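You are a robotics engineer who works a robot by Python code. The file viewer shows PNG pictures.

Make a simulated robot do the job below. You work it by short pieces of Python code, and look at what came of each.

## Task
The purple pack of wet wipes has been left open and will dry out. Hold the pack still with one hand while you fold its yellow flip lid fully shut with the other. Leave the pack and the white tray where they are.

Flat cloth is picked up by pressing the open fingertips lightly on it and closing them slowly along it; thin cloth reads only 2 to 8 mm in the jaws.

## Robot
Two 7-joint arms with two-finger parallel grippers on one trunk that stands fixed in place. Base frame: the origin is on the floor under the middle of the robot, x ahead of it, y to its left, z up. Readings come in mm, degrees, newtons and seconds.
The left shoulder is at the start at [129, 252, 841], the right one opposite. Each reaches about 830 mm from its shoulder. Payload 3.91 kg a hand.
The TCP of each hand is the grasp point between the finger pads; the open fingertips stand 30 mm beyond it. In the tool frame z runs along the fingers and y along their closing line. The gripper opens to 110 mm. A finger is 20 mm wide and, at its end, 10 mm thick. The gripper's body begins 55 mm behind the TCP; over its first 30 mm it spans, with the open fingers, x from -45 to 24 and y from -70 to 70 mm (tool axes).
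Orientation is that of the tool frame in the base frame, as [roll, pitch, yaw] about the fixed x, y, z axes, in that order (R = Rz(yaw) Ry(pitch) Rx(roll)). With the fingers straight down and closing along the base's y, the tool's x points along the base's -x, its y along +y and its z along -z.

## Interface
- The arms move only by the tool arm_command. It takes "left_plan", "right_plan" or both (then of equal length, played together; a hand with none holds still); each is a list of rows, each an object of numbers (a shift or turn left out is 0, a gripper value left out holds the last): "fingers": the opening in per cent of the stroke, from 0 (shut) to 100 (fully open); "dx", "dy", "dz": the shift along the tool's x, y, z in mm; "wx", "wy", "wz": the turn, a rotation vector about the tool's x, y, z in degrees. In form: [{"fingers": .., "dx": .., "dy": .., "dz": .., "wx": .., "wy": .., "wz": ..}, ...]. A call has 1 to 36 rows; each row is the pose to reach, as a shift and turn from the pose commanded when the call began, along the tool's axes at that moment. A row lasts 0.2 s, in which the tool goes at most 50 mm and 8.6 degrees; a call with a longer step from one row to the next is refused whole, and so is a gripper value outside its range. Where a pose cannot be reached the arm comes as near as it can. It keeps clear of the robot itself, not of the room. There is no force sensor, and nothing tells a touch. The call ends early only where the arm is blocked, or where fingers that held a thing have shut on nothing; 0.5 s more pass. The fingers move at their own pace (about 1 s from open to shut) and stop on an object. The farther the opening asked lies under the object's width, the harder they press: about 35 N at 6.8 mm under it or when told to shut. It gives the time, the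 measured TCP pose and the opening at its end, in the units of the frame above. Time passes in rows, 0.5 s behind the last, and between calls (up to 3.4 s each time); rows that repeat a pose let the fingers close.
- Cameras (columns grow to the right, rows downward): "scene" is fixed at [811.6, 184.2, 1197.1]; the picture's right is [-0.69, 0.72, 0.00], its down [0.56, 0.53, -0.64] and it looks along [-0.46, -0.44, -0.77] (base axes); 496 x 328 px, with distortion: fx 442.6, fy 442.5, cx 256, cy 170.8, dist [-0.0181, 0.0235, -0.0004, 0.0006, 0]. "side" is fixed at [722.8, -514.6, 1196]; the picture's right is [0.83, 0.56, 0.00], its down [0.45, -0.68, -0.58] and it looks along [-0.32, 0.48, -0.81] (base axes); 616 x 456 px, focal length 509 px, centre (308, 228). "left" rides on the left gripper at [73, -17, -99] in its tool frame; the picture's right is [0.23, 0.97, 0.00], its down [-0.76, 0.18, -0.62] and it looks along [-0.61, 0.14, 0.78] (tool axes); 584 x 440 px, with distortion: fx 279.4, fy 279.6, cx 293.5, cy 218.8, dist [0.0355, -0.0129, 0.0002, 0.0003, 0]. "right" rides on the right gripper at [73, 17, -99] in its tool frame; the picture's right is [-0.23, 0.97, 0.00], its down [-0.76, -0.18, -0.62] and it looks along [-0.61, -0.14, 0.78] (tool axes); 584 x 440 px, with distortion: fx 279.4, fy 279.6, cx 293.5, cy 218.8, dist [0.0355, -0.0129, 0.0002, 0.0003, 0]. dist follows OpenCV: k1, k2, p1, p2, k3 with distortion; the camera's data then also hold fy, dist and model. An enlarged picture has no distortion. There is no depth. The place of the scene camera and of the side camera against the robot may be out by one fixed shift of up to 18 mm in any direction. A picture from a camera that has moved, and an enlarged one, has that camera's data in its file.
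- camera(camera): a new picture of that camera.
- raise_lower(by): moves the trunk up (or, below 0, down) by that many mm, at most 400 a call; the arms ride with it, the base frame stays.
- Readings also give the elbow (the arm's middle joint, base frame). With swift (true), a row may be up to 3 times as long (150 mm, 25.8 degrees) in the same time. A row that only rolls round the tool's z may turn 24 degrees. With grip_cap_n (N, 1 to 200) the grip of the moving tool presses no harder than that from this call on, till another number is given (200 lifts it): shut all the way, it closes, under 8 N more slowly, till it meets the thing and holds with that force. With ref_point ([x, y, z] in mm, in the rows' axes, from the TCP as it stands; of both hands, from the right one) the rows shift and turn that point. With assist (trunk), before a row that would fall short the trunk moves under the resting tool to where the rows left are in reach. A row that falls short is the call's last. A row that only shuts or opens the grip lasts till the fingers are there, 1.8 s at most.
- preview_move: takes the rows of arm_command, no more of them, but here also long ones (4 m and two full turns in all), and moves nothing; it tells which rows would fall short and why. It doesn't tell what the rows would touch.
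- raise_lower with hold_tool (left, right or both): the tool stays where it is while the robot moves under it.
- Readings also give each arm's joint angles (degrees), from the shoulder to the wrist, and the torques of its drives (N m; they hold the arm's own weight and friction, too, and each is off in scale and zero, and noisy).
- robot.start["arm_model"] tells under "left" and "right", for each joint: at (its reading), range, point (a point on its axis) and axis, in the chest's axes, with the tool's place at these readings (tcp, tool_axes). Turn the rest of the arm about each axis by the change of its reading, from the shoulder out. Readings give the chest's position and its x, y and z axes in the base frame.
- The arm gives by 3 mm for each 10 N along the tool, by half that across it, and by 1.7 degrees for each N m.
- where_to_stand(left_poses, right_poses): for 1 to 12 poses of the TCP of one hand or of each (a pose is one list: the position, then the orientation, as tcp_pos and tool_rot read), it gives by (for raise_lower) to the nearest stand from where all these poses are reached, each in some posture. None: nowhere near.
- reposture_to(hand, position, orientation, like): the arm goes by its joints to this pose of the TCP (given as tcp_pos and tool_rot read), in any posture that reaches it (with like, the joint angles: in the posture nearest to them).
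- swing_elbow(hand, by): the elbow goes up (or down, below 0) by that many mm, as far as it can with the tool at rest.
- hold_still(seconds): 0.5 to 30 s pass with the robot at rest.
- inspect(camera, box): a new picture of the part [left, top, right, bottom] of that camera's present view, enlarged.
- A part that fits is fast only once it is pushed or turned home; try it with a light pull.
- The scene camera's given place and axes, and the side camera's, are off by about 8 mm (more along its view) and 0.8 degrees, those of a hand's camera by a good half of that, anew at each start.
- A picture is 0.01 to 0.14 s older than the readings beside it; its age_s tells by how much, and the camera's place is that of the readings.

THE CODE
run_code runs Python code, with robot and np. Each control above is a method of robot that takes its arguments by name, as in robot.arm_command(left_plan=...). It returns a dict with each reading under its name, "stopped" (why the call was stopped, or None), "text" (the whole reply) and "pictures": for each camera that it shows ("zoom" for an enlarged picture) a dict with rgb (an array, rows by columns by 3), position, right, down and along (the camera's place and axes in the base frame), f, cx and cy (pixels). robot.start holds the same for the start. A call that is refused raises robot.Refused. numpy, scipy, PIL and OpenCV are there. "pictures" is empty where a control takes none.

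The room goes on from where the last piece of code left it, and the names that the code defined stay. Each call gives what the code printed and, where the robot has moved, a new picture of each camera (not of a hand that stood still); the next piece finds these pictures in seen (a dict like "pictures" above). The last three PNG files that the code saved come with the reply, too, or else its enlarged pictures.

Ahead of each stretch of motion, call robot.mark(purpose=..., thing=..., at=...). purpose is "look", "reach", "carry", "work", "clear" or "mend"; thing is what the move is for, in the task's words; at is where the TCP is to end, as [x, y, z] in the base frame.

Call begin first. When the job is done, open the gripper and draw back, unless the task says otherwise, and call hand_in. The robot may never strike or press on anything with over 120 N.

Request:
begin()

```text
The code runs in /workdir/runs/start0.
clock: 0.0
left_tcp_pos: [422.9, 88.0, 744.6]
left_tool_rot: [-180.0, 0.0, -180.0]
left_grip_width: 109.9
left_joint angles: [124.5, 24.7, -61.3, 125.2, 96.9, -115.2, 99.8]
left_joint torques: [23.32, -0.66, 5.51, 0.59, -0.29, 0.14, 0.22]
left_elbow: [438.8, 365.2, 802.1]
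right_tcp_pos: [393.4, -359.3, 699.4]
right_tool_rot: [-180.0, 0.1, -180.0]
right_grip_width: 110.1
right_joint angles: [73.0, 73.8, -11.1, 137.6, 93.8, -112.9, 54.0]
right_joint torques: [9.37, 11.17, 6.61, 0.14, 0.0, -0.04, 0.01]
right_elbow: [200.1, -571.0, 769.5]
trunk travel left (down, up): [-110.0, 405.0]
chest position: [114.7, 0.1, 853.9]
chest axes: [[0.715, -0.0001, -0.6991], [0.0002, 1.0, 0.0], [0.6991, -0.0001, 0.715]]
at 0 s; pictures: scene, right, left, side
```

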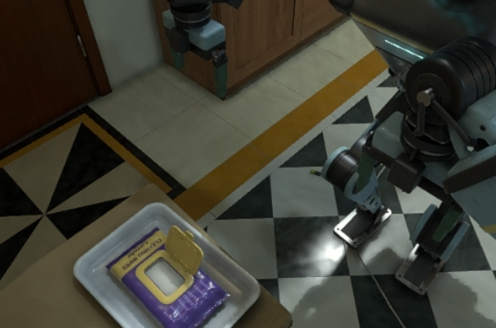

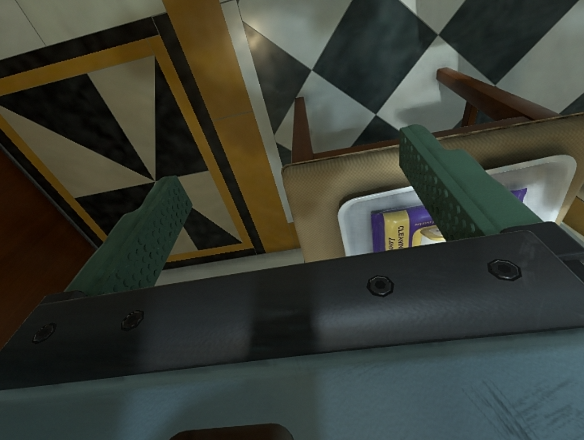

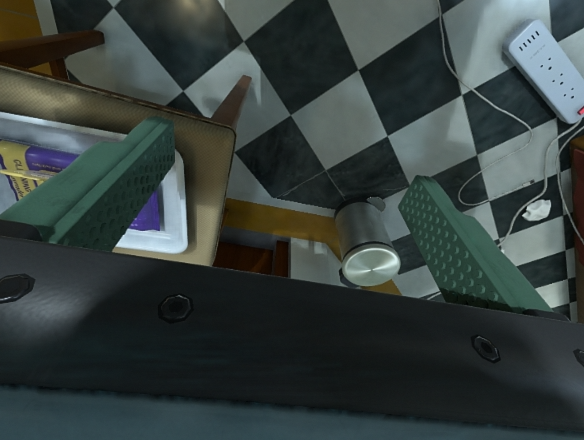

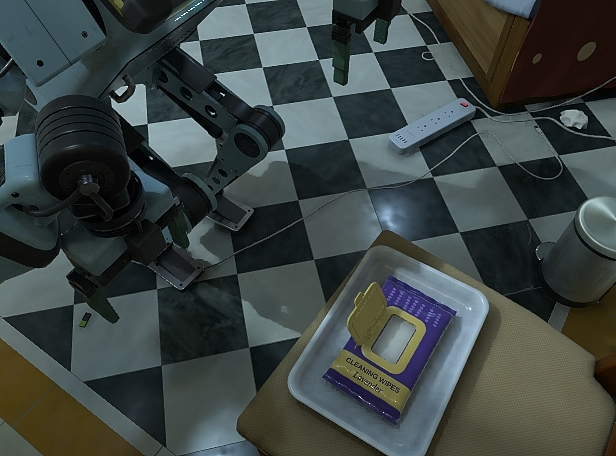

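```python
from PIL import Image
import cv2
print(robot.start.keys())
print(robot.start['arm_model'])
for k,v in robot.start['pictures'].items():
    print(k,{a:b for a,b in v.items() if a!='rgb'})
z1=robot.inspect(camera='side',box=[300,255,480,435])
z2=robot.inspect(camera='scene',box=[90,195,250,328])
for z in (z1,z2):
    print(z['text']); print({a:b for a,b in z['pictures']['zoom'].items() if a!='rgb'}, z['pictures']['zoom']['rgb'].shape)
```

```text
dict_keys(['stopped', 'text', 'clock', 'left_tcp_pos', 'left_tool_rot', 'left_grip_width', 'left_joint angles', 'left_joint torques', 'left_elbow', 'right_tcp_pos', 'right_tool_rot', 'right_grip_width', 'right_joint angles', 'right_joint torques', 'right_elbow', 'trunk travel left (down, up)', 'chest position', 'chest axes', 'pictures', 'arm_model'])
{'left': {'at': [124.47, 24.68, -61.3, 125.2, 96.91, -115.17, 99.77], 'range': [[-66.0, 170.0], [-23.0, 147.0], [-147.0, 147.0], [2.0, 144.0], [-164.0, 164.0], [-115.0, 115.0], [-172.0, 172.0]], 'point': [[20.0, 182.0, 0.0], [20.0, 252.0, 0.0], [94.8, 293.7, 51.3], [270.2, 367.0, 189.2], [249.1, 275.8, 231.6], [164.0, 89.5, 272.6], [202.5, 89.5, 233.3]], 'axis': [[0.0, -1.0, 0.0], [-0.5659, 0.0, 0.8245], [-0.7492, -0.4175, -0.5142], [0.6617, -0.4364, -0.6097], [0.4072, 0.892, -0.1965], [-0.7046, 0.1699, -0.689], [-0.6991, -0.0001, 0.715]], 'slides': [False, False, False, False, False, False, False], 'tcp': [296.9, 89.5, 136.8], 'tool_axes': [[-0.715, 0.0002, -0.6991], [0.0001, 1.0, 0.0002], [0.6991, 0.0001, -0.715]]}, 'right': {'at': [73.0, 73.77, -11.12, 137.63, 93.8, -112.86, 54.0], 'range': [[-66.0, 170.0], [-23.0, 147.0], [-147.0, 147.0], [2.0, 144.0], [-164.0, 164.0], [-115.0, 115.0], [-172.0, 172.0]], 'point': [[20.0, -182.0, 0.0], [20.0, -252.0, 0.0], [46.7, -347.9,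 -8.2], [122.9, -569.9, -0.7], [149.9, -514.8, 81.8], [174.0, -359.1, 218.9], [212.5, -359.1, 179.6]], 'axis': [[0.0, -1.0, 0.0], [-0.2924, 0.0, -0.9563], [0.2673, -0.9601, -0.0817], [-0.8446, -0.2743, 0.4599], [0.1152, 0.7457, 0.6563], [0.5777, -0.5878, 0.5664], [0.6998, -0.0005, -0.7143]], 'slides': [False, False, False, False, False, False, False], 'tcp': [306.9, -359.2, 83.2], 'tool_axes': [[-0.7143, 0.0, -0.6999], [0.0003, 1.0, -0.0003], [0.6998, -0.0005, -0.7143]]}}
scene {'position': array([ 811.6,  184.2, 1197.1]), 'right': array([-0.6908,  0.7231,  0.    ]), 'down': array([ 0.5582,  0.5333, -0.6356]), 'along': array([-0.4596, -0.4391, -0.772 ]), 'f': 442.6, 'cx': 256.0, 'cy': 170.8, 'fy': 442.5, 'dist': array([-0.0181,  0.0235, -0.0004,  0.0006,  0.    ]), 'model': 'radial', 'age_s': 0.108}
right {'position': array([ 319. , -341.1,  797.3]), 'right': array([2.283e-01, 9.736e-01, 6.000e-04]), 'down': array([ 0.76  , -0.1787,  0.6249]), 'along': array([ 0.6085, -0.1422, -0.7807]), 'f': 279.4, 'cx': 293.5, 'cy': 218.8, 'fy': 279.6, 'dist': array([ 0.0355, -0.0129,  0.0002,  0.0003,  0.    ]), 'model': 'radial', 'age_s': 0.113}
left {'position': array([349.7,  72.2, 844.7]), 'right': array([-0.2275,  0.9737, -0.0011]), 'down': array([0.7607, 0.1785, 0.624 ]), 'along': array([ 0.6079,  0.1411, -0.7814]), 'f': 279.4, 'cx': 293.5, 'cy': 218.8, 'fy': 279.6, 'dist': array([ 0.0355, -0.0129,  0.0002,  0.0003,  0.    ]), 'model': 'radial', 'age_s': 0.135}
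side {'position': array([ 722.8, -514.6, 1196. ]), 'right': array([0.8317, 0.5552, 0.    ]), 'down': array([ 0.4511, -0.6758, -0.5829]), 'along': array([-0.3237,  0.4848, -0.8125]), 'f': 509.1, 'cx': 308.0, 'cy': 228.0, 'age_s': 0.132}
2.53 times; it has an f, cx and cy of its own
{'position': array([ 722.8, -514.6, 1196. ]), 'right': array([0.8317, 0.5552, 0.    ]), 'down': array([ 0.4511, -0.6758, -0.5829]), 'along': array([-0.3237,  0.4848, -0.8125]), 'f': 1289.7, 'cx': 100.3, 'cy': -68.4, 'age_s': 0.132} (456, 616, 3)
2.43 times; it has an f, cx and cy of its own
{'position': array([ 811.6,  184.2, 1197.1]), 'right': array([-0.6908,  0.7231,  0.    ]), 'down': array([ 0.5582,  0.5333, -0.6356]), 'along': array([-0.4596, -0.4391, -0.772 ]), 'f': 1073.8, 'cx': 457.4, 'cy': -58.9, 'age_s': 0.108} (324, 496, 3)
at 0 s; pictures: 002_zoom.png, 003_zoom.png
```

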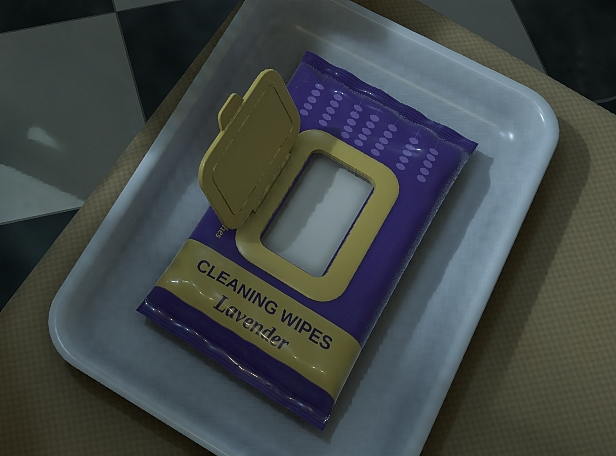

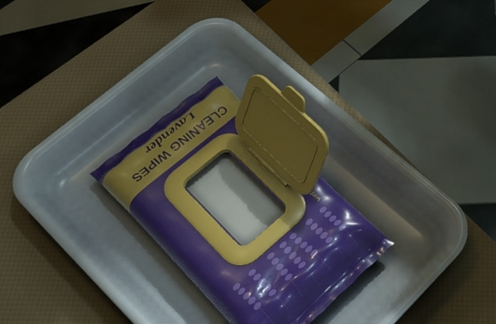

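```python
Z={}
Z['side1']=z1['pictures']['zoom']; Z['scene1']=z2['pictures']['zoom']
Z['side2']=robot.inspect(camera='side',box=[332,272,452,382])['pictures']['zoom']
Z['scene2']=robot.inspect(camera='scene',box=[125,218,225,310])['pictures']['zoom']
def save(name,p,s=2,gain=1.5):
    im=np.clip(p['rgb'].astype(float)*gain,0,255).astype(np.uint8)
    im=cv2.resize(im,None,fx=s,fy=s,interpolation=cv2.INTER_CUBIC)
    Image.fromarray(im).save(name)
save('a.png',Z['side2']);save('b.png',Z['scene2'])
for k in Z: print(k,Z[k]['f'],Z[k]['cx'],Z[k]['cy'],Z[k]['rgb'].shape)
```

```text
side1 1289.7 100.3 -68.4 (456, 616, 3)
scene1 1073.8 457.4 -58.9 (324, 496, 3)
side2 2110.4 -40.2 -182.4 (456, 616, 3)
scene2 1552.8 532.9 -165.8 (324, 496, 3)
at 0 s; pictures: a.png, b.png
```

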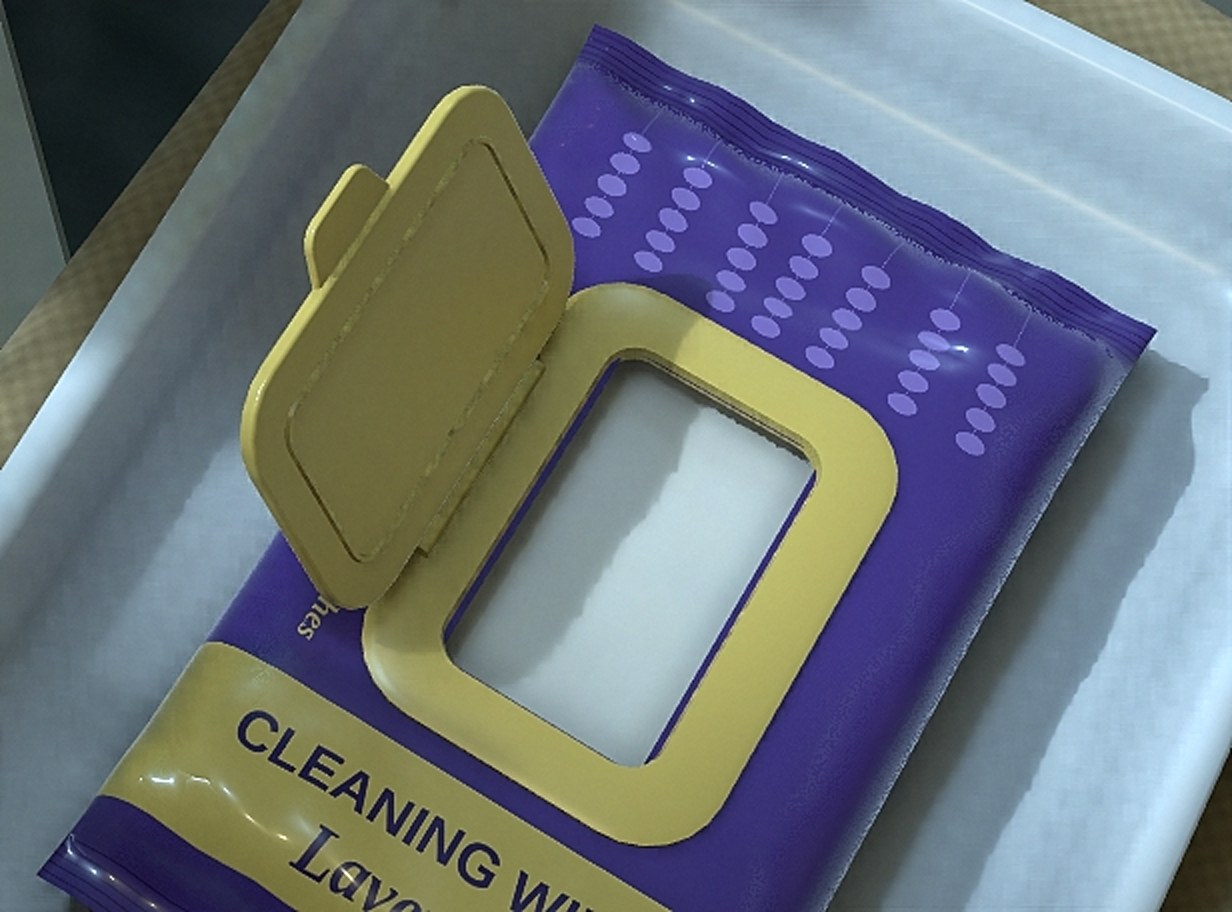

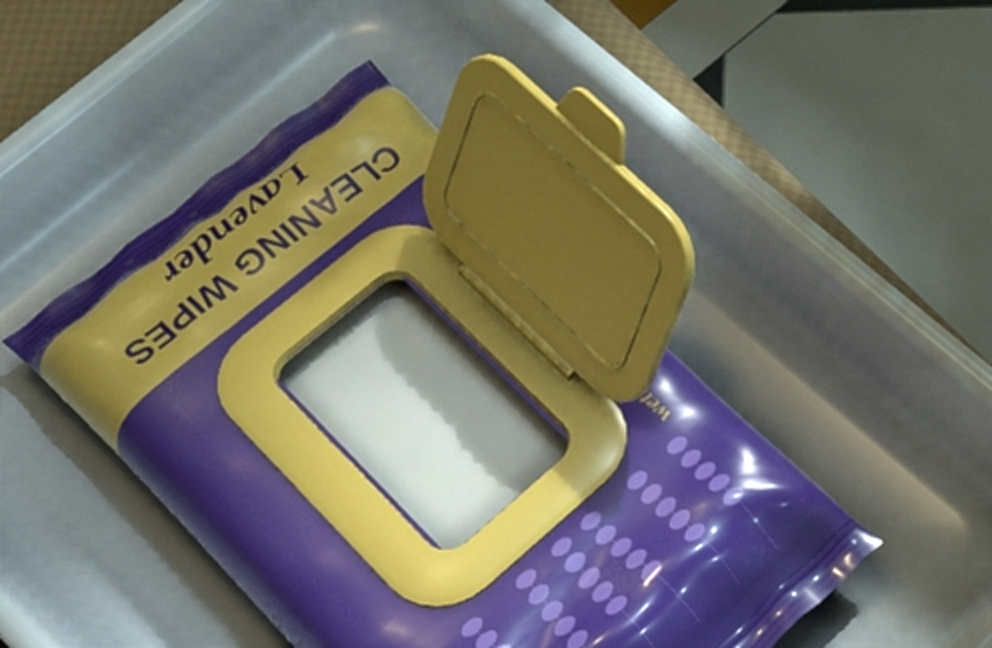

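```python
def ray(p,u,v):
    fy=p.get('fy',p['f'])
    if 'dist' in p:
        K=np.array([[p['f'],0,p['cx']],[0,fy,p['cy']],[0,0,1]])
        x,y=cv2.undistortPoints(np.array([[[u,v]]],float),K,np.array(p['dist']))[0,0]
    else: x,y=(u-p['cx'])/p['f'],(v-p['cy'])/fy
    d=p['along']+x*p['right']+y*p['down']
    return np.array(p['position'],float),d/np.linalg.norm(d)
def proj(p,P):
    d=np.array(P,float)-p['position']; c=np.array([d@p['right'],d@p['down'],d@p['along']])
    fy=p.get('fy',p['f'])
    if 'dist' in p:
        K=np.array([[p['f'],0,p['cx']],[0,fy,p['cy']],[0,0,1]])
        return cv2.projectPoints(c[None],np.zeros(3),np.zeros(3),K,np.array(p['dist']))[0][0,0]
    return np.array([p['cx']+p['f']*c[0]/c[2],p['cy']+fy*c[1]/c[2]])
def tri(*rays):
    A=np.zeros((3,3));b=np.zeros(3)
    for o,d in rays:
        M=np.eye(3)-np.outer(d,d);A+=M;b+=M@o
    P=np.linalg.solve(A,b)
    return P,[round(float(np.linalg.norm(np.cross(P-o,d))),1) for o,d in rays]
def onz(r,z):
    o,d=r; return o+d*(z-o[2])/d[2]
np.set_printoptions(precision=1,suppress=True)
h=lambda u,v,s=2:((u+.5)/s-.5,(v+.5)/s-.5)
pts={'hinge -y':((426,555),(461,270)),'hinge +y':((543,366),(571,376)),
'tab -y':((309,232),(580,89)),'tab +y':((355,167),(622,125)),
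'tabbase -y':((320,287),(558,104)),'tabbase+y':((387,187),(622,164)),
'lid ridge top -y':((289,425),(483,93)),'lid ridge top +y':((482,139),(659,258)),
'lid ridge bot -y':((362,560),(443,203)),'lid ridge bot +y':((549,270),(618,367)),
'hole far -y':((634,768),(277,376)),'hole far +y':((816,458),(445,549)),
'hole near -y':((444,648),(395,272)),'hole near+y':((628,348),(567,440)),
'pack near +y':((596,25),(882,541)),'pack near -y':((38,875),(370,61)),
'dot1':((586,227),(677,445)),'dot2':((648,261),(637,480)),'dot3':((721,301),(590,521)),'dot5':((820,357),(526,579)),'dot6':((902,404),(471,627)),
'C':((256,730),(386,160))}
W={}
for k,(a,b) in pts.items():
    W[k],e=tri(ray(Z['side2'],*h(*a)),ray(Z['scene2'],*h(*b)));print(k,W[k],e)
P,e=tri(ray(Z['side1'],323,430),ray(Z['scene1'],90,173));print('pack far -y',P,e)
```

```text
hinge -y [ 630.4 -203.1  469.9] [4.8, 4.8]
hinge +y [ 630.3 -158.6  471.1] [5.1, 5.1]
tab -y [ 592.  -188.6  531.3] [5.3, 5.3]
tab +y [ 591.9 -173.   531.5] [5.0, 5.0]
tabbase -y [ 597.  -193.2  524.2] [4.7, 4.7]
tabbase+y [ 596.8 -169.   523.1] [4.8, 4.8]
lid ridge top -y [ 604.8 -214.8  514.8] [5.1, 5.1]
lid ridge top +y [ 605.1 -146.6  514.9] [5.2, 5.2]
lid ridge bot -y [ 623.5 -215.6  481.7] [5.4, 5.4]
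lid ridge bot +y [ 623.3 -146.5  482.8] [5.1, 5.1]
hole far -y [ 681.2 -215.7  465.5] [5.1, 5.1]
hole far +y [ 681.6 -146.1  469.6] [5.3, 5.3]
hole near -y [ 642.1 -216.1  468.1] [5.1, 5.1]
hole near+y [ 642.1 -146.2  470.5] [5.4, 5.4]
pack near +y [600.4 -76.3 451.3] [5.6, 5.6]
pack near -y [ 600.1 -285.7  447.2] [5.2, 5.2]
dot1 [ 622.9 -126.5  467.4] [5.5, 5.5]
dot2 [ 636.3 -126.5  467.8] [5.4, 5.4]
dot3 [ 651.8 -126.5  468.3] [5.3, 5.3]
dot5 [ 672.6 -126.4  468.1] [5.2, 5.2]
dot6 [ 689.8 -126.5  468.3] [5.1, 5.1]
C [ 621.4 -246.9  464.2] [5.3, 5.3]
pack far -y [ 722.9 -285.3  449.4] [4.3, 4.3]
at 0 s; pictures: none, as the robot has not moved
```

```python
Z['r0']=robot.inspect(camera='right',box=[330,140,584,280])['pictures']['zoom']
Z['l0']=robot.inspect(camera='left',box=[0,100,210,265])['pictures']['zoom']
Z['sideL']=robot.inspect(camera='side',box=[310,0,420,100])['pictures']['zoom']
Z['sideR']=robot.inspect(camera='side',box=[60,190,220,340])['pictures']['zoom']
Z['sceneR']=robot.inspect(camera='scene',box=[150,15,250,110])['pictures']['zoom']
save('a.png',Z['r0'],2,1.2);save('b.png',Z['l0'],2,1.2)
im=np.zeros((456*2,616*2,3),np.uint8)
im[:456,:616]=Z['sideL']['rgb'];im[:456,616:]=Z['sideR']['rgb'];im[456:456+324,:496]=Z['sceneR']['rgb']
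Image.fromarray(np.clip(im*2.0,0,255).astype(np.uint8)).save('c.png')
```

```text
at 0 s; pictures: a.png, b.png, c.png
```

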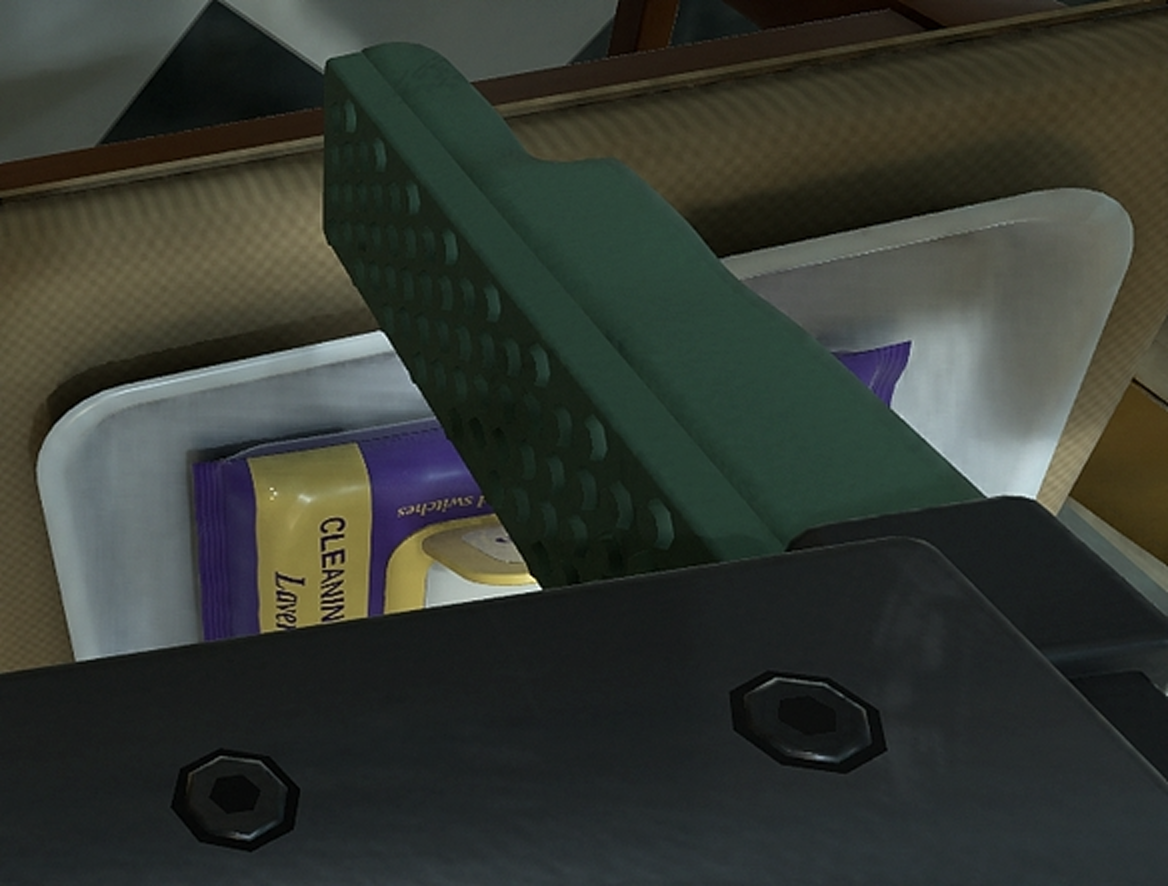

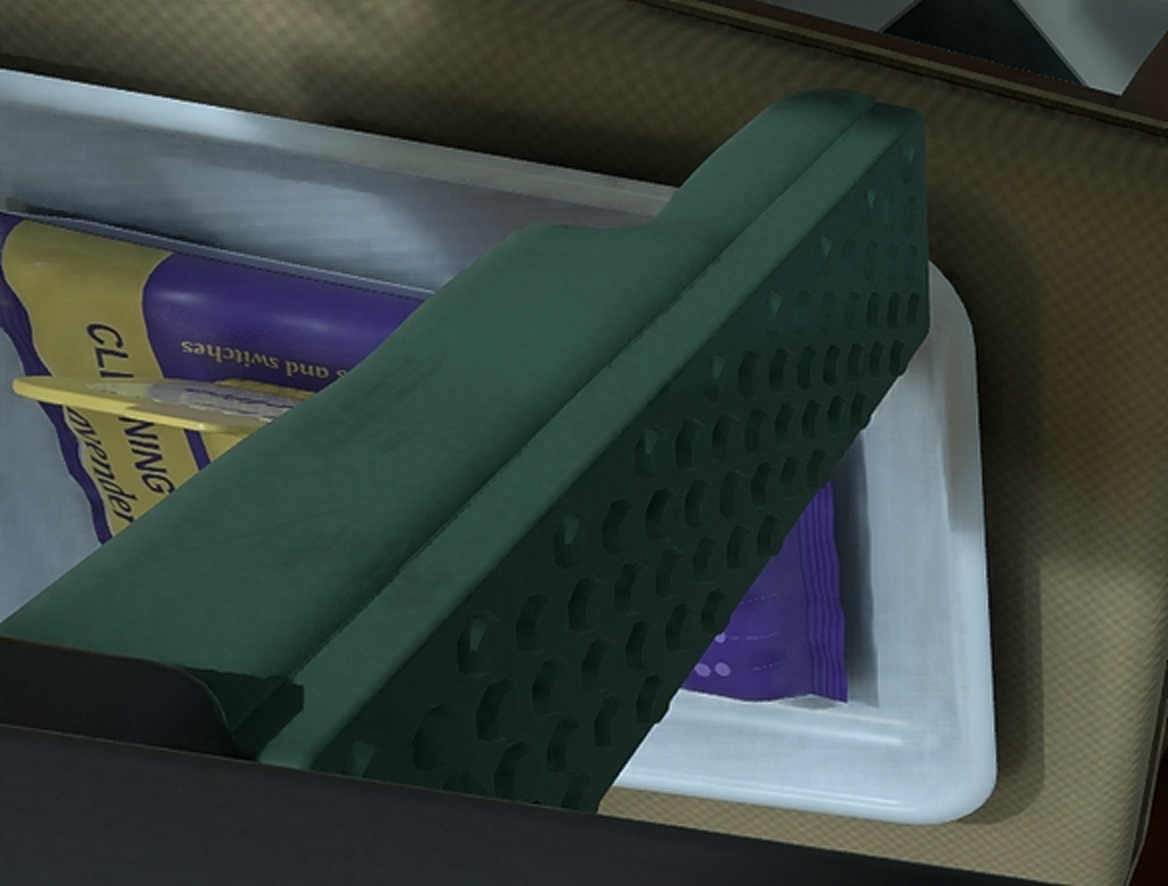

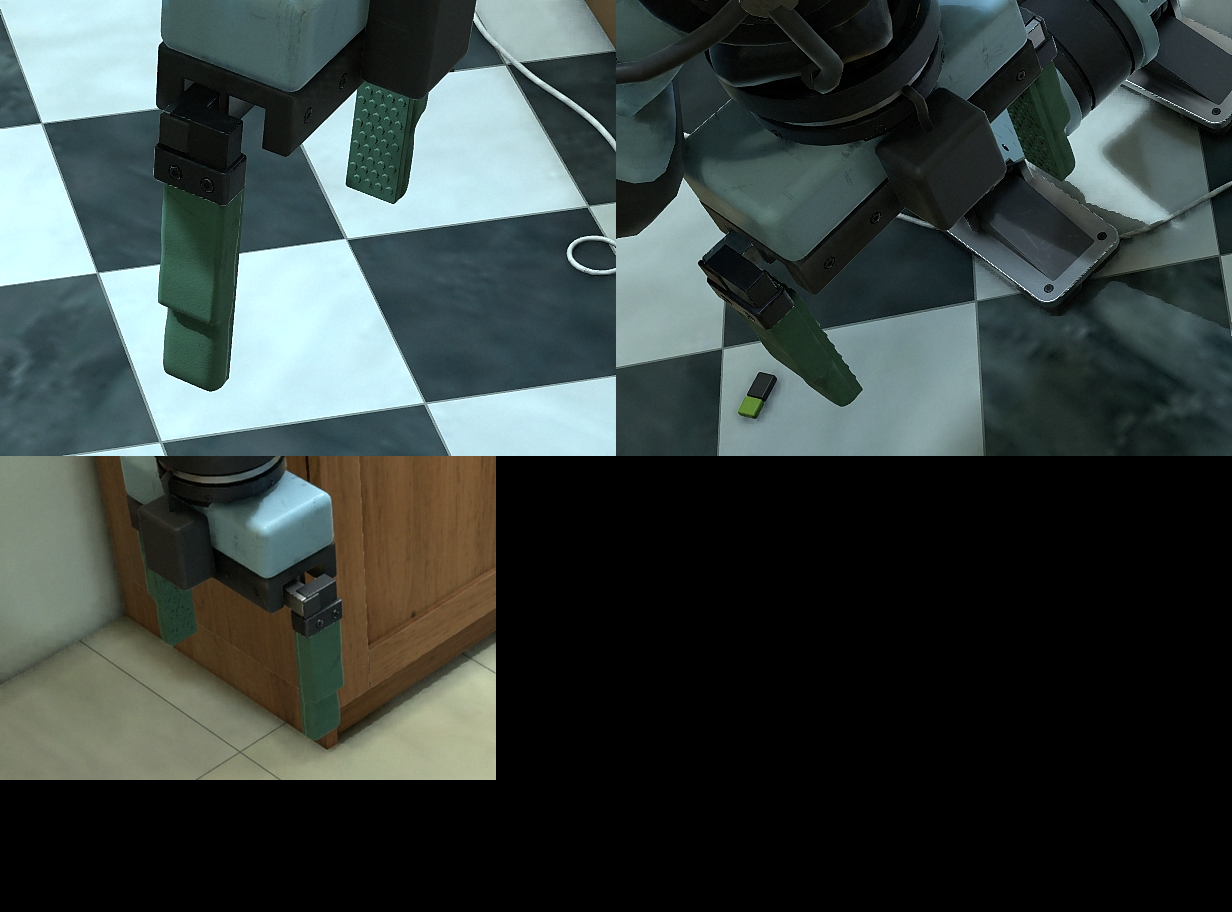

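```python
from scipy.spatial.transform import Rotation as Rot, Slerp
def Rm(rpy): return Rot.from_euler('xyz',rpy,degrees=True).as_matrix()
def rpy(R): return Rot.from_matrix(R).as_euler('xyz',degrees=True)
def finger_lines(st,hand):
    p=np.array(st[hand+'_tcp_pos']);R=Rm(st[hand+'_tool_rot']);w=st[hand+'_grip_width']/2
    L=[]
    for s in(-1,1):
        c=[np.array([x,s*y,30.]) for x,y in((-10,w),(10,w),(10,w+10),(-10,w+10))]
        for i in range(4):
            L.append((p+R@c[i],p+R@c[(i+1)%4]));L.append((p+R@c[i],p+R@(c[i]-[0,0,30])))
    return L
def overlay(pic,lines,s=2,gain=1.6,col=(255,0,0)):
    im=np.clip(pic['rgb'].astype(float)*gain,0,255).astype(np.uint8)
    im=np.ascontiguousarray(cv2.resize(im,None,fx=s,fy=s,interpolation=cv2.INTER_CUBIC))
    for a,b in lines:
        A=(proj(pic,a)+.5)*s-.5;B=(proj(pic,b)+.5)*s-.5
        if max(abs(A).max(),abs(B).max())<1e4: cv2.line(im,tuple(int(round(x)) for x in A),tuple(int(round(x)) for x in B),col,1,cv2.LINE_AA)
    return im
st0=robot.start
im=np.zeros((456*2,616*2,3),np.uint8)
im[:456,:616]=overlay(Z['sideL'],finger_lines(st0,'left'),1,2);im[:456,616:]=overlay(Z['sideR'],finger_lines(st0,'right'),1,2);im[456:456+324,:496]=overlay(Z['sceneR'],finger_lines(st0,'right'),1,2)
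Image.fromarray(im).save('c.png')
Image.fromarray(overlay(st0['pictures']['left'],finger_lines(st0,'left'))).save('a.png')
Image.fromarray(overlay(st0['pictures']['right'],finger_lines(st0,'right'))).save('b.png')
print('near -y',tri(ray(Z['r0'],*h(192,464)),ray(Z['side2'],*h(38,875)),ray(Z['scene2'],*h(370,61))))
print('near +y',tri(ray(Z['r0'],*h(911,341)),ray(Z['side2'],*h(596,25)),ray(Z['scene2'],*h(882,541))))
print('far +y',tri(ray(Z['l0'],*h(848,702)),ray(Z['side2'],*h(1157,329))))
print('C',tri(ray(Z['l0'],*h(103,335)),ray(Z['r0'],*h(332,526))),tri(ray(Z['l0'],*h(103,335)),ray(Z['r0'],*h(332,526)),ray(Z['side2'],*h(256,730)),ray(Z['scene2'],*h(386,160))))
```

```text
near -y (array([ 602.4, -285.1,  453.4]), [2.9, 6.6, 5.2])
near +y (array([601.9, -75.2, 457.9]), [3.7, 6.9, 5.9])
far +y (array([719.3, -84.6, 470.6]), [1.8, 1.8])
C (array([ 609.6, -251.5,  493.2]), [2.1, 2.1]) (array([ 621.3, -250.3,  478.8]), [12.4, 3.0, 3.3, 12.9])
at 0 s; pictures: c.png, a.png, b.png
```

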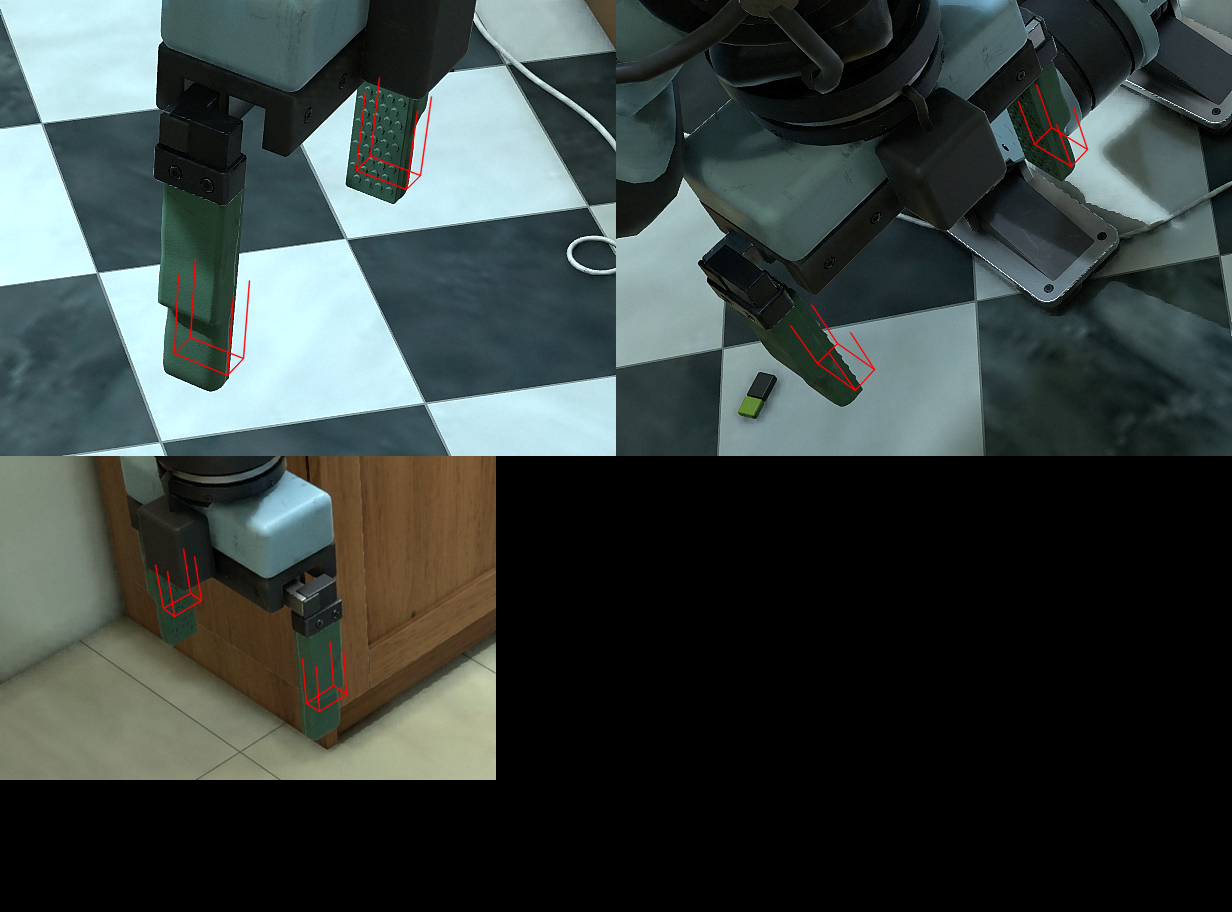

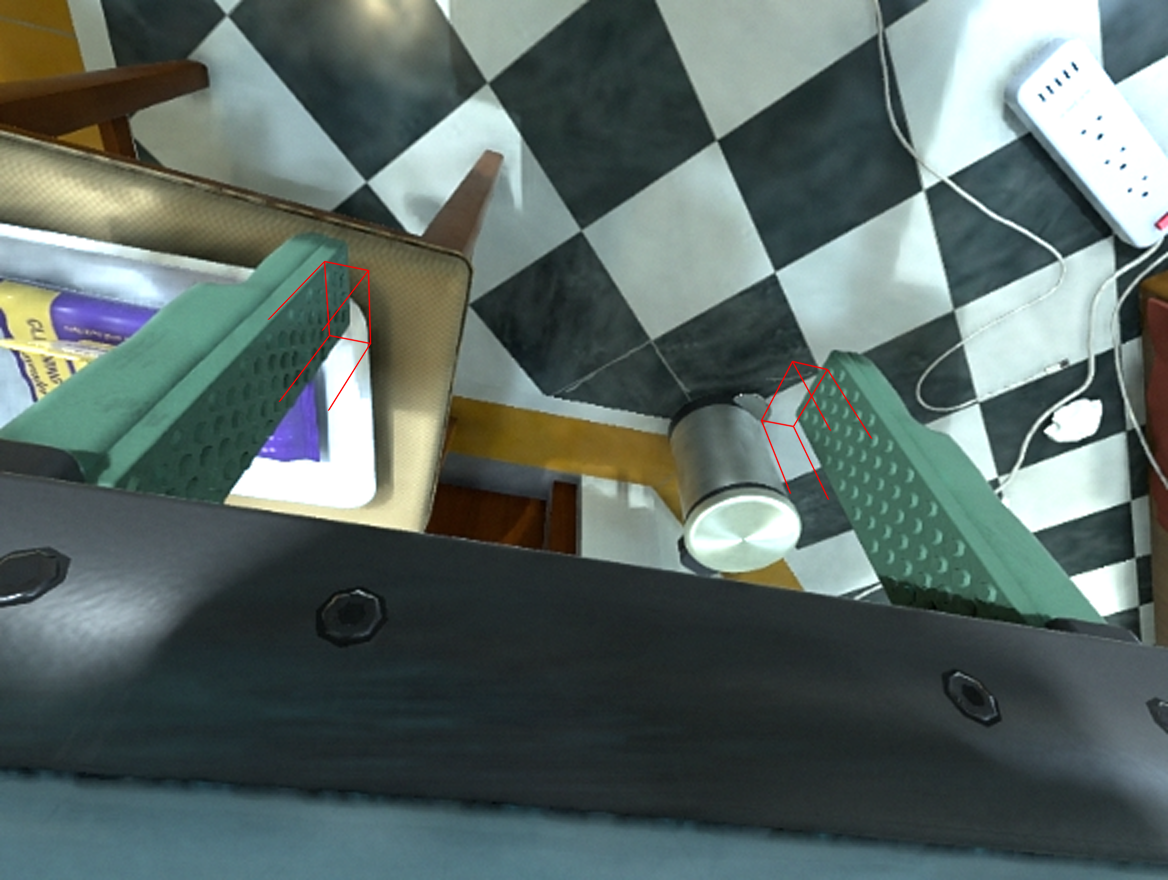

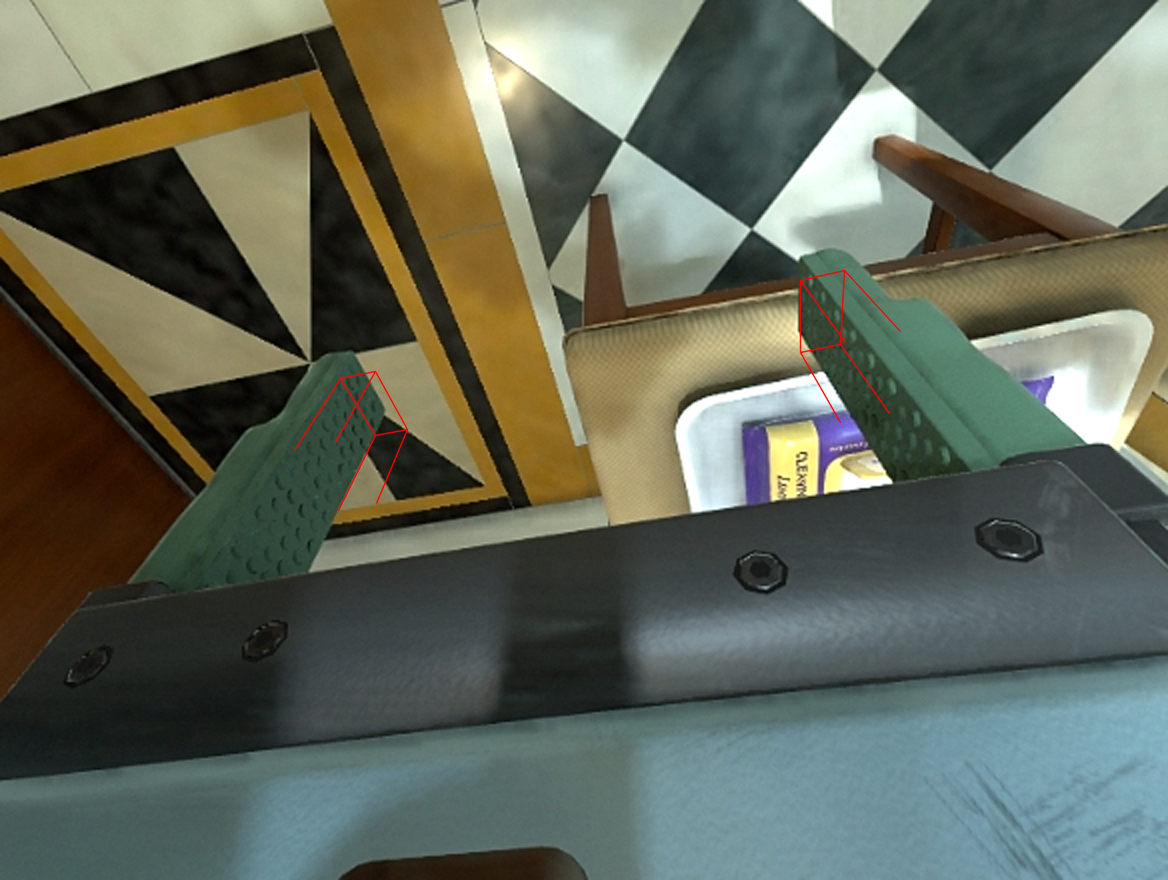

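```python
P0={k:robot.camera(camera=k)['pictures'][k] for k in('left','right','side','scene')}
def topview(p,x0=-300,x1=1000,y0=-900,y1=900,res=2.5,z=0):
    xs=np.arange(x1,x0,-res);ys=np.arange(y1,y0,-res)
    X,Y=np.meshgrid(xs,ys,indexing='ij')
    d=np.stack([X,Y,np.full_like(X,z)],-1)-p['position']
    c=np.stack([d@p['right'],d@p['down'],d@p['along']],-1)
    x=c[...,0]/c[...,2];y=c[...,1]/c[...,2];r2=x*x+y*y
    bad=(c[...,2]<=0)|(r2>2.2)
    if 'dist' in p:
        k1,k2,p1,p2,k3=p['dist'];f=1+k1*r2+k2*r2**2
        x,y=x*f+2*p1*x*y+p2*(r2+2*x*x),y*f+p1*(r2+2*y*y)+2*p2*x*y
    u=p['cx']+p['f']*x;v=p['cy']+p.get('fy',p['f'])*y;u[bad]=-9
    return cv2.remap(p['rgb'],u.astype(np.float32),v.astype(np.float32),cv2.INTER_LINEAR)
T={k:topview(P0[k]) for k in P0}
Image.fromarray(np.clip(np.vstack([np.hstack([T['left'],T['right']]),np.hstack([T['side'],T['scene']])])*1.6,0,255).astype(np.uint8)).save('c.png')
save('a.png',P0['side'],2,1.8);save('b.png',P0['scene'],2,2)
```

```text
at 0 s; pictures: c.png, a.png, b.png
```

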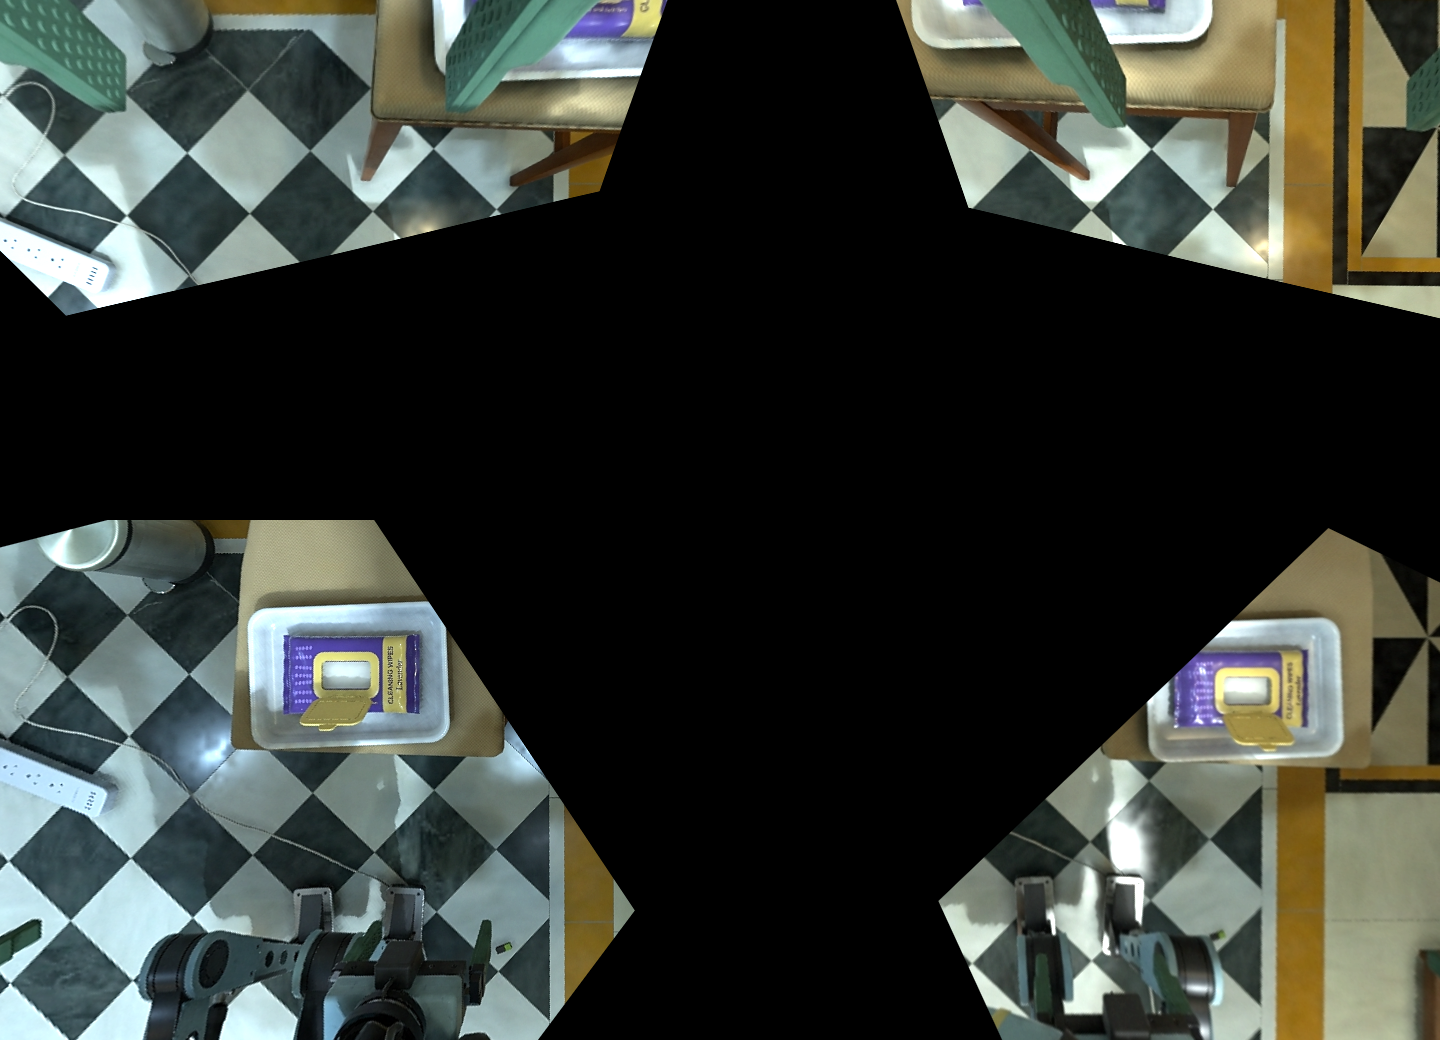

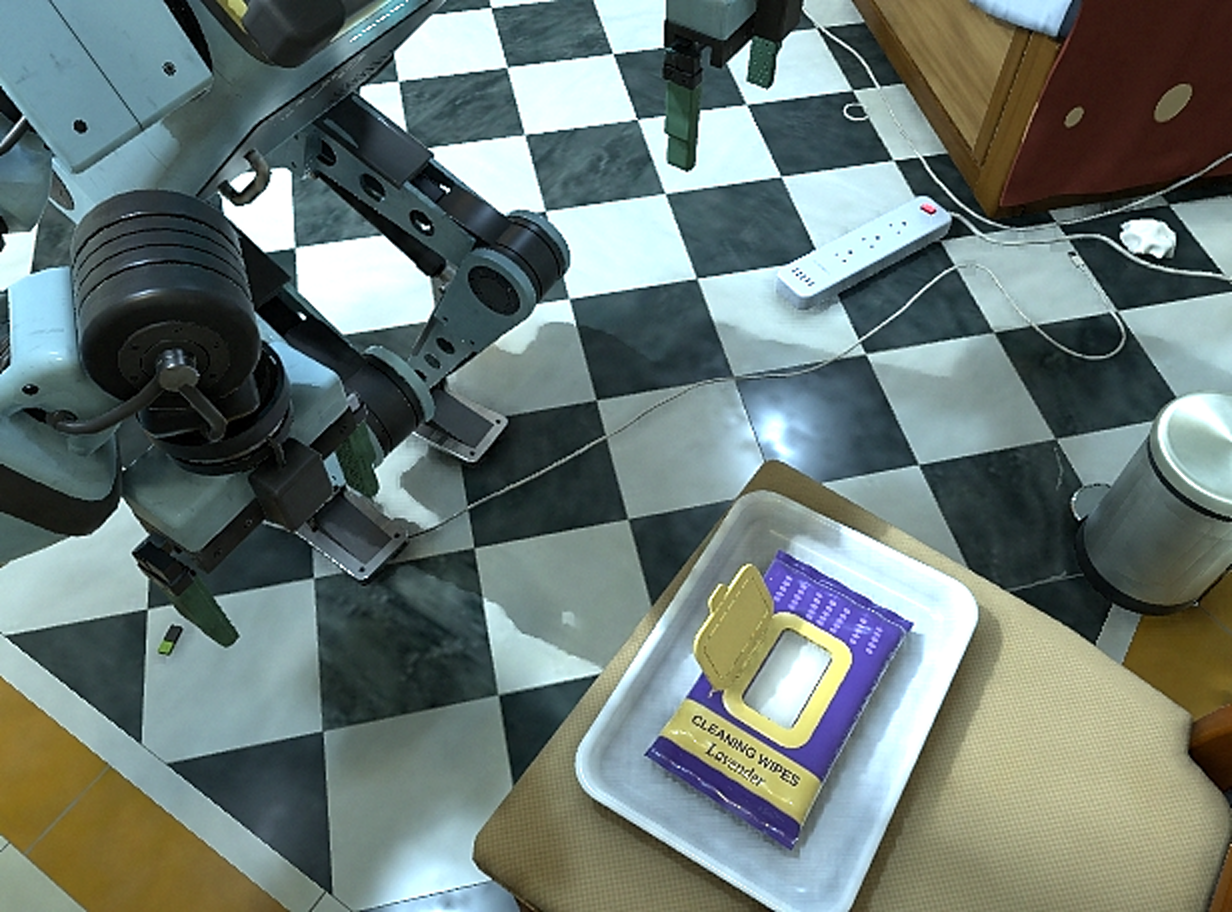

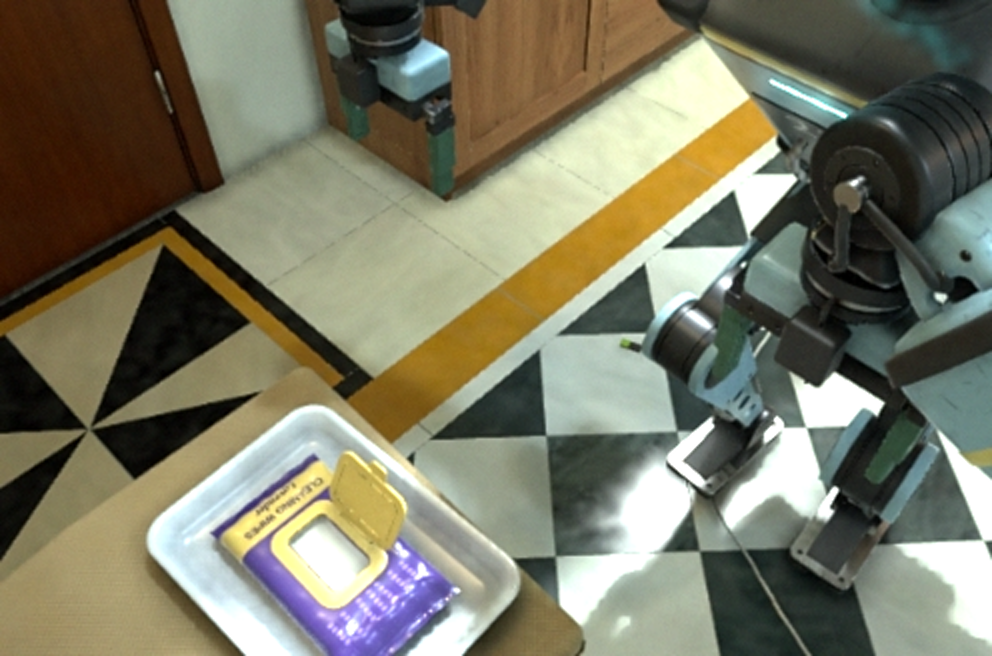

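```python
from scipy.optimize import least_squares
obs=[]  # cam,pic,uv,kind,id,sigma(px)
def sub(p,uv,w=4):
    g=cv2.cvtColor(p['rgb'],cv2.COLOR_RGB2GRAY)
    c=np.array([[uv]],np.float32)
    cv2.cornerSubPix(g,c,(w,w),(-1,-1),(3,40,0.01))
    return c[0,0] if np.linalg.norm(c[0,0]-uv)<2 else np.array(uv)
fl={'side':[(509,67),(526,135),(639,119),(666,194),(779,178),(696,279),(569,299),(597,400),(629,519),(474,547),(323,731),(498,695),(919,464),(866,353),(993,333),(1056,440),(615,54),(746,105),(148,609)],
'scene':[(548,435),(556,556),(700,551),(808,428)],
'left':[(487,82),(368,183),(582,230),(717,142),(776,272),(652,341),(228,17),(955,312)],
'right':[(624,141),(752,228),(877,69)]}
for c,l in fl.items():
    for uv in l:
        uv=sub(P0[c],h(*uv));X=onz(ray(P0[c],*uv),0)
        ij=(round((X[0]-470)/153),round((X[1]+33)/153))
        obs.append((c,P0[c],uv,'grid',ij,0.4))
obs.append(('scene',P0['scene'],h(89,429),'floor','star',0.7));obs.append(('right',P0['right'],h(311,361),'floor','star',1))
obs.append(('scene',P0['scene'],h(163,245),'floor','sq',0.7));obs.append(('right',P0['right'],h(309,110),'floor','sq',0.7))
obs.append(('scene',P0['scene'],h(169,227),'floor','sq2',0.7));obs.append(('right',P0['right'],h(318,69),'floor','sq2',0.7))
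for k,(a,b) in pts.items():
    s=1 if k.startswith(('dot','hinge','pack')) else 3
    obs.append(('side',Z['side2'],h(*a),'free',k,s));obs.append(('scene',Z['scene2'],h(*b),'free',k,s))
obs+= [('right',Z['r0'],h(192,464),'free','pack near -y',1),('right',Z['r0'],h(911,341),'free','pack near +y',1),('right',Z['r0'],h(332,526),'free','C',1),('left',Z['l0'],h(103,335),'free','C',1.5),
('left',Z['l0'],h(848,702),'free','pack far +y',1),('side',Z['side2'],h(1157,329),'free','pack far +y',1),('side',Z['side1'],(323,430),'free','pack far -y',1.5),('scene',Z['scene1'],(90,173),'free','pack far -y',1.5)]
def tp(st,hand,q): return np.array(st[hand+'_tcp_pos'])+Rm(st[hand+'_tool_rot'])@np.array(q,float)
obs+=[('side',Z['sideL'],(346,185),'known',tp(st0,'left',(10,55,30)),3),('side',Z['sideL'],(395,204),'known',tp(st0,'left',(-10,55,30)),3),
('side',Z['sideL'],(162,371),'known',tp(st0,'left',(10,-65,30)),4),('side',Z['sideL'],(215,393),'known',tp(st0,'left',(-10,-65,30)),4),
('side',Z['sideR'],(863-616,390),'known',tp(st0,'right',(-10,-55,30)),3),('side',Z['sideR'],(844-616,409),'known',tp(st0,'right',(-10,-65,30)),4),
('scene',Z['sceneR'],(170,646-456),'known',tp(st0,'right',(-10,-55,30)),3),('scene',Z['sceneR'],(196,630-456),'known',tp(st0,'right',(10,-55,30)),3),
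('scene',Z['sceneR'],(314,742-456),'known',tp(st0,'right',(-10,65,30)),3),('scene',Z['sceneR'],(340,725-456),'known',tp(st0,'right',(10,65,30)),3),
('left',Z['l0'],h(923,110),'known',tp(st0,'left',(10,-55,30)),5),('left',Z['l0'],h(929,334),'known',tp(st0,'left',(-10,-55,30)),5),
('left',P0['left'],h(831,351),'known',tp(st0,'left',(10,55,30)),2),('left',P0['left'],h(797,414),'known',tp(st0,'left',(-10,55,30)),2),
('right',Z['r0'],h(326,58),'known',tp(st0,'right',(10,55,30)),5),('right',Z['r0'],h(323,236),'known',tp(st0,'right',(-10,55,30)),5),
('right',P0['right'],h(354,352),'known',tp(st0,'right',(10,-55,30)),2),('right',P0['right'],h(386,414),'known',tp(st0,'right',(-10,-55,30)),2)]
cams=['side','scene','left','right']
def corr(p,e):
    B=np.stack([p['right'],p['down'],p['along']],1)
    B2=B@Rot.from_rotvec(np.radians(e[3:6])).as_matrix()
    q=dict(p);q['position']=p['position']+B@e[:3];q['right'],q['down'],q['along']=B2.T
    return q
def BA(obs):
    ids=sorted({o[4] for o in obs if o[3] in('free','floor')})
    X0=[tri(*[ray(o[1],*o[2]) for o in obs if o[3] in('free','floor') and o[4]==i])[0] for i in ids]
    x0=np.r_[np.zeros(24),470,-33,153,0,np.ravel(X0)]
    def res(x,det=False):
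        E={c:x[6*i:6*i+6] for i,c in enumerate(cams)};g=x[24:28];X=dict(zip(ids,x[28:].reshape(-1,3)))
        r=[];cache={}
        for c,p,uv,kind,i,s in obs:
            if kind=='grid':
                a=np.radians(g[3]);P=np.array([g[0]+g[2]*(np.cos(a)*i[0]-np.sin(a)*i[1]),g[1]+g[2]*(np.sin(a)*i[0]+np.cos(a)*i[1]),0])
            elif kind=='known':P=i
            else:P=X[i]
            if id(p) not in cache: cache[id(p)]=corr(p,E[c])
            d=(proj(cache[id(p)],P)-uv)/s;r+=list(d)
            if det and np.linalg.norm(d)>2: print('  big',c,kind,i,d)
            if kind=='floor': r.append(P[2]/1.)
        for c in cams:
            r+=list(E[c][:3]/(12 if c in('side','scene') else 4))+list(E[c][3:]/(0.8 if c in('side','scene') else .5))
        return np.array(r)
    s=least_squares(res,x0,loss='soft_l1');res(s.x,True)
    C=np.linalg.inv(s.jac.T@s.jac);sd=np.sqrt(np.diag(C))
    E={c:s.x[6*i:6*i+6] for i,c in enumerate(cams)};X=dict(zip(ids,s.x[28:].reshape(-1,3)))
    print('rms',np.sqrt(np.mean(s.fun**2)),'grid',s.x[24:28]);print(E)
    for k,i in enumerate(ids):print(i,X[i],sd[28+3*k:31+3*k])
    return E,X
E,X=BA(obs)
```

```text
big scene floor sq [107.3  94.4]
  big scene floor sq2 [123.2 106.3]
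rms 13.707258878838978 grid [478.8 -24.8 151.7   1.1]
{'side': array([ -0.2, -12.7,   1. ,  -0.5,   0.3,   0. ]), 'scene': array([  0.8, -10.6,  -5.4,   0.3,   0.2,  -0.2]), 'left': array([-3.7,  1.2, 17.3,  0.2,  0.4,  0.1]), 'right': array([ 1.9,  3.9,  6.2, -0. ,  0.4, -0.5])}
C [ 619.3 -245.6  483.8] [0.9 0.9 0.9]
dot1 [ 620.5 -127.1  485.8] [0.7 1.  1.3]
dot2 [ 633.7 -127.1  486.1] [0.7 1.  1.3]
dot3 [ 649.  -127.1  486.5] [0.7 1.  1.3]
dot5 [ 669.5 -127.   486.3] [0.7 1.1 1.4]
dot6 [ 686.4 -127.2  486.4] [0.8 1.1 1.4]
hinge +y [ 627.9 -158.8  489.8] [0.7 1.  1.3]
hinge -y [ 628.1 -202.7  489.1] [0.8 0.9 1.3]
hole far +y [ 678.3 -146.4  487.9] [1.1 1.4 2.4]
hole far -y [ 677.8 -215.1  484.6] [1.1 1.4 2.5]
hole near -y [ 639.4 -215.4  487.3] [1.1 1.3 2.4]
hole near+y [ 639.4 -146.5  489. ] [1.1 1.4 2.4]
lid ridge bot +y [ 621.  -146.8  501.2] [1.1 1.4 2.4]
lid ridge bot -y [ 621.  -214.8  500.9] [1.2 1.3 2.4]
lid ridge top +y [ 603.  -146.9  533.1] [1.1 1.3 2.2]
lid ridge top -y [ 602.7 -214.1  533.7] [1.1 1.3 2.3]
pack far +y [719.4 -76.3 467.9] [0.8 1.  0.9]
pack far -y [ 719.1 -283.6  469.1] [1.1 1.2 2.1]
pack near +y [598.2 -77.5 469.1] [0.8 1.  1.2]
pack near -y [ 598.3 -283.9  468. ] [0.8 0.8 1. ]
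sq [ 370.8 -701.9    0. ] [2.8 3.9 0.7]
sq2 [ 335.  -669.2    0.1] [2.6 3.6 0.7]
star [ 693.3 -882.2   -0. ] [3.2 3.3 0.7]
tab +y [ 590.1 -172.9  549.8] [1.1 1.3 2.2]
tab -y [ 590.  -188.2  549.8] [1.1 1.3 2.2]
tabbase -y [ 595.2 -192.8  542.8] [1.1 1.3 2.3]
tabbase+y [ 595.  -169.   541.5] [1.1 1.3 2.2]
at 0 s; pictures: none, as the robot has not moved
```

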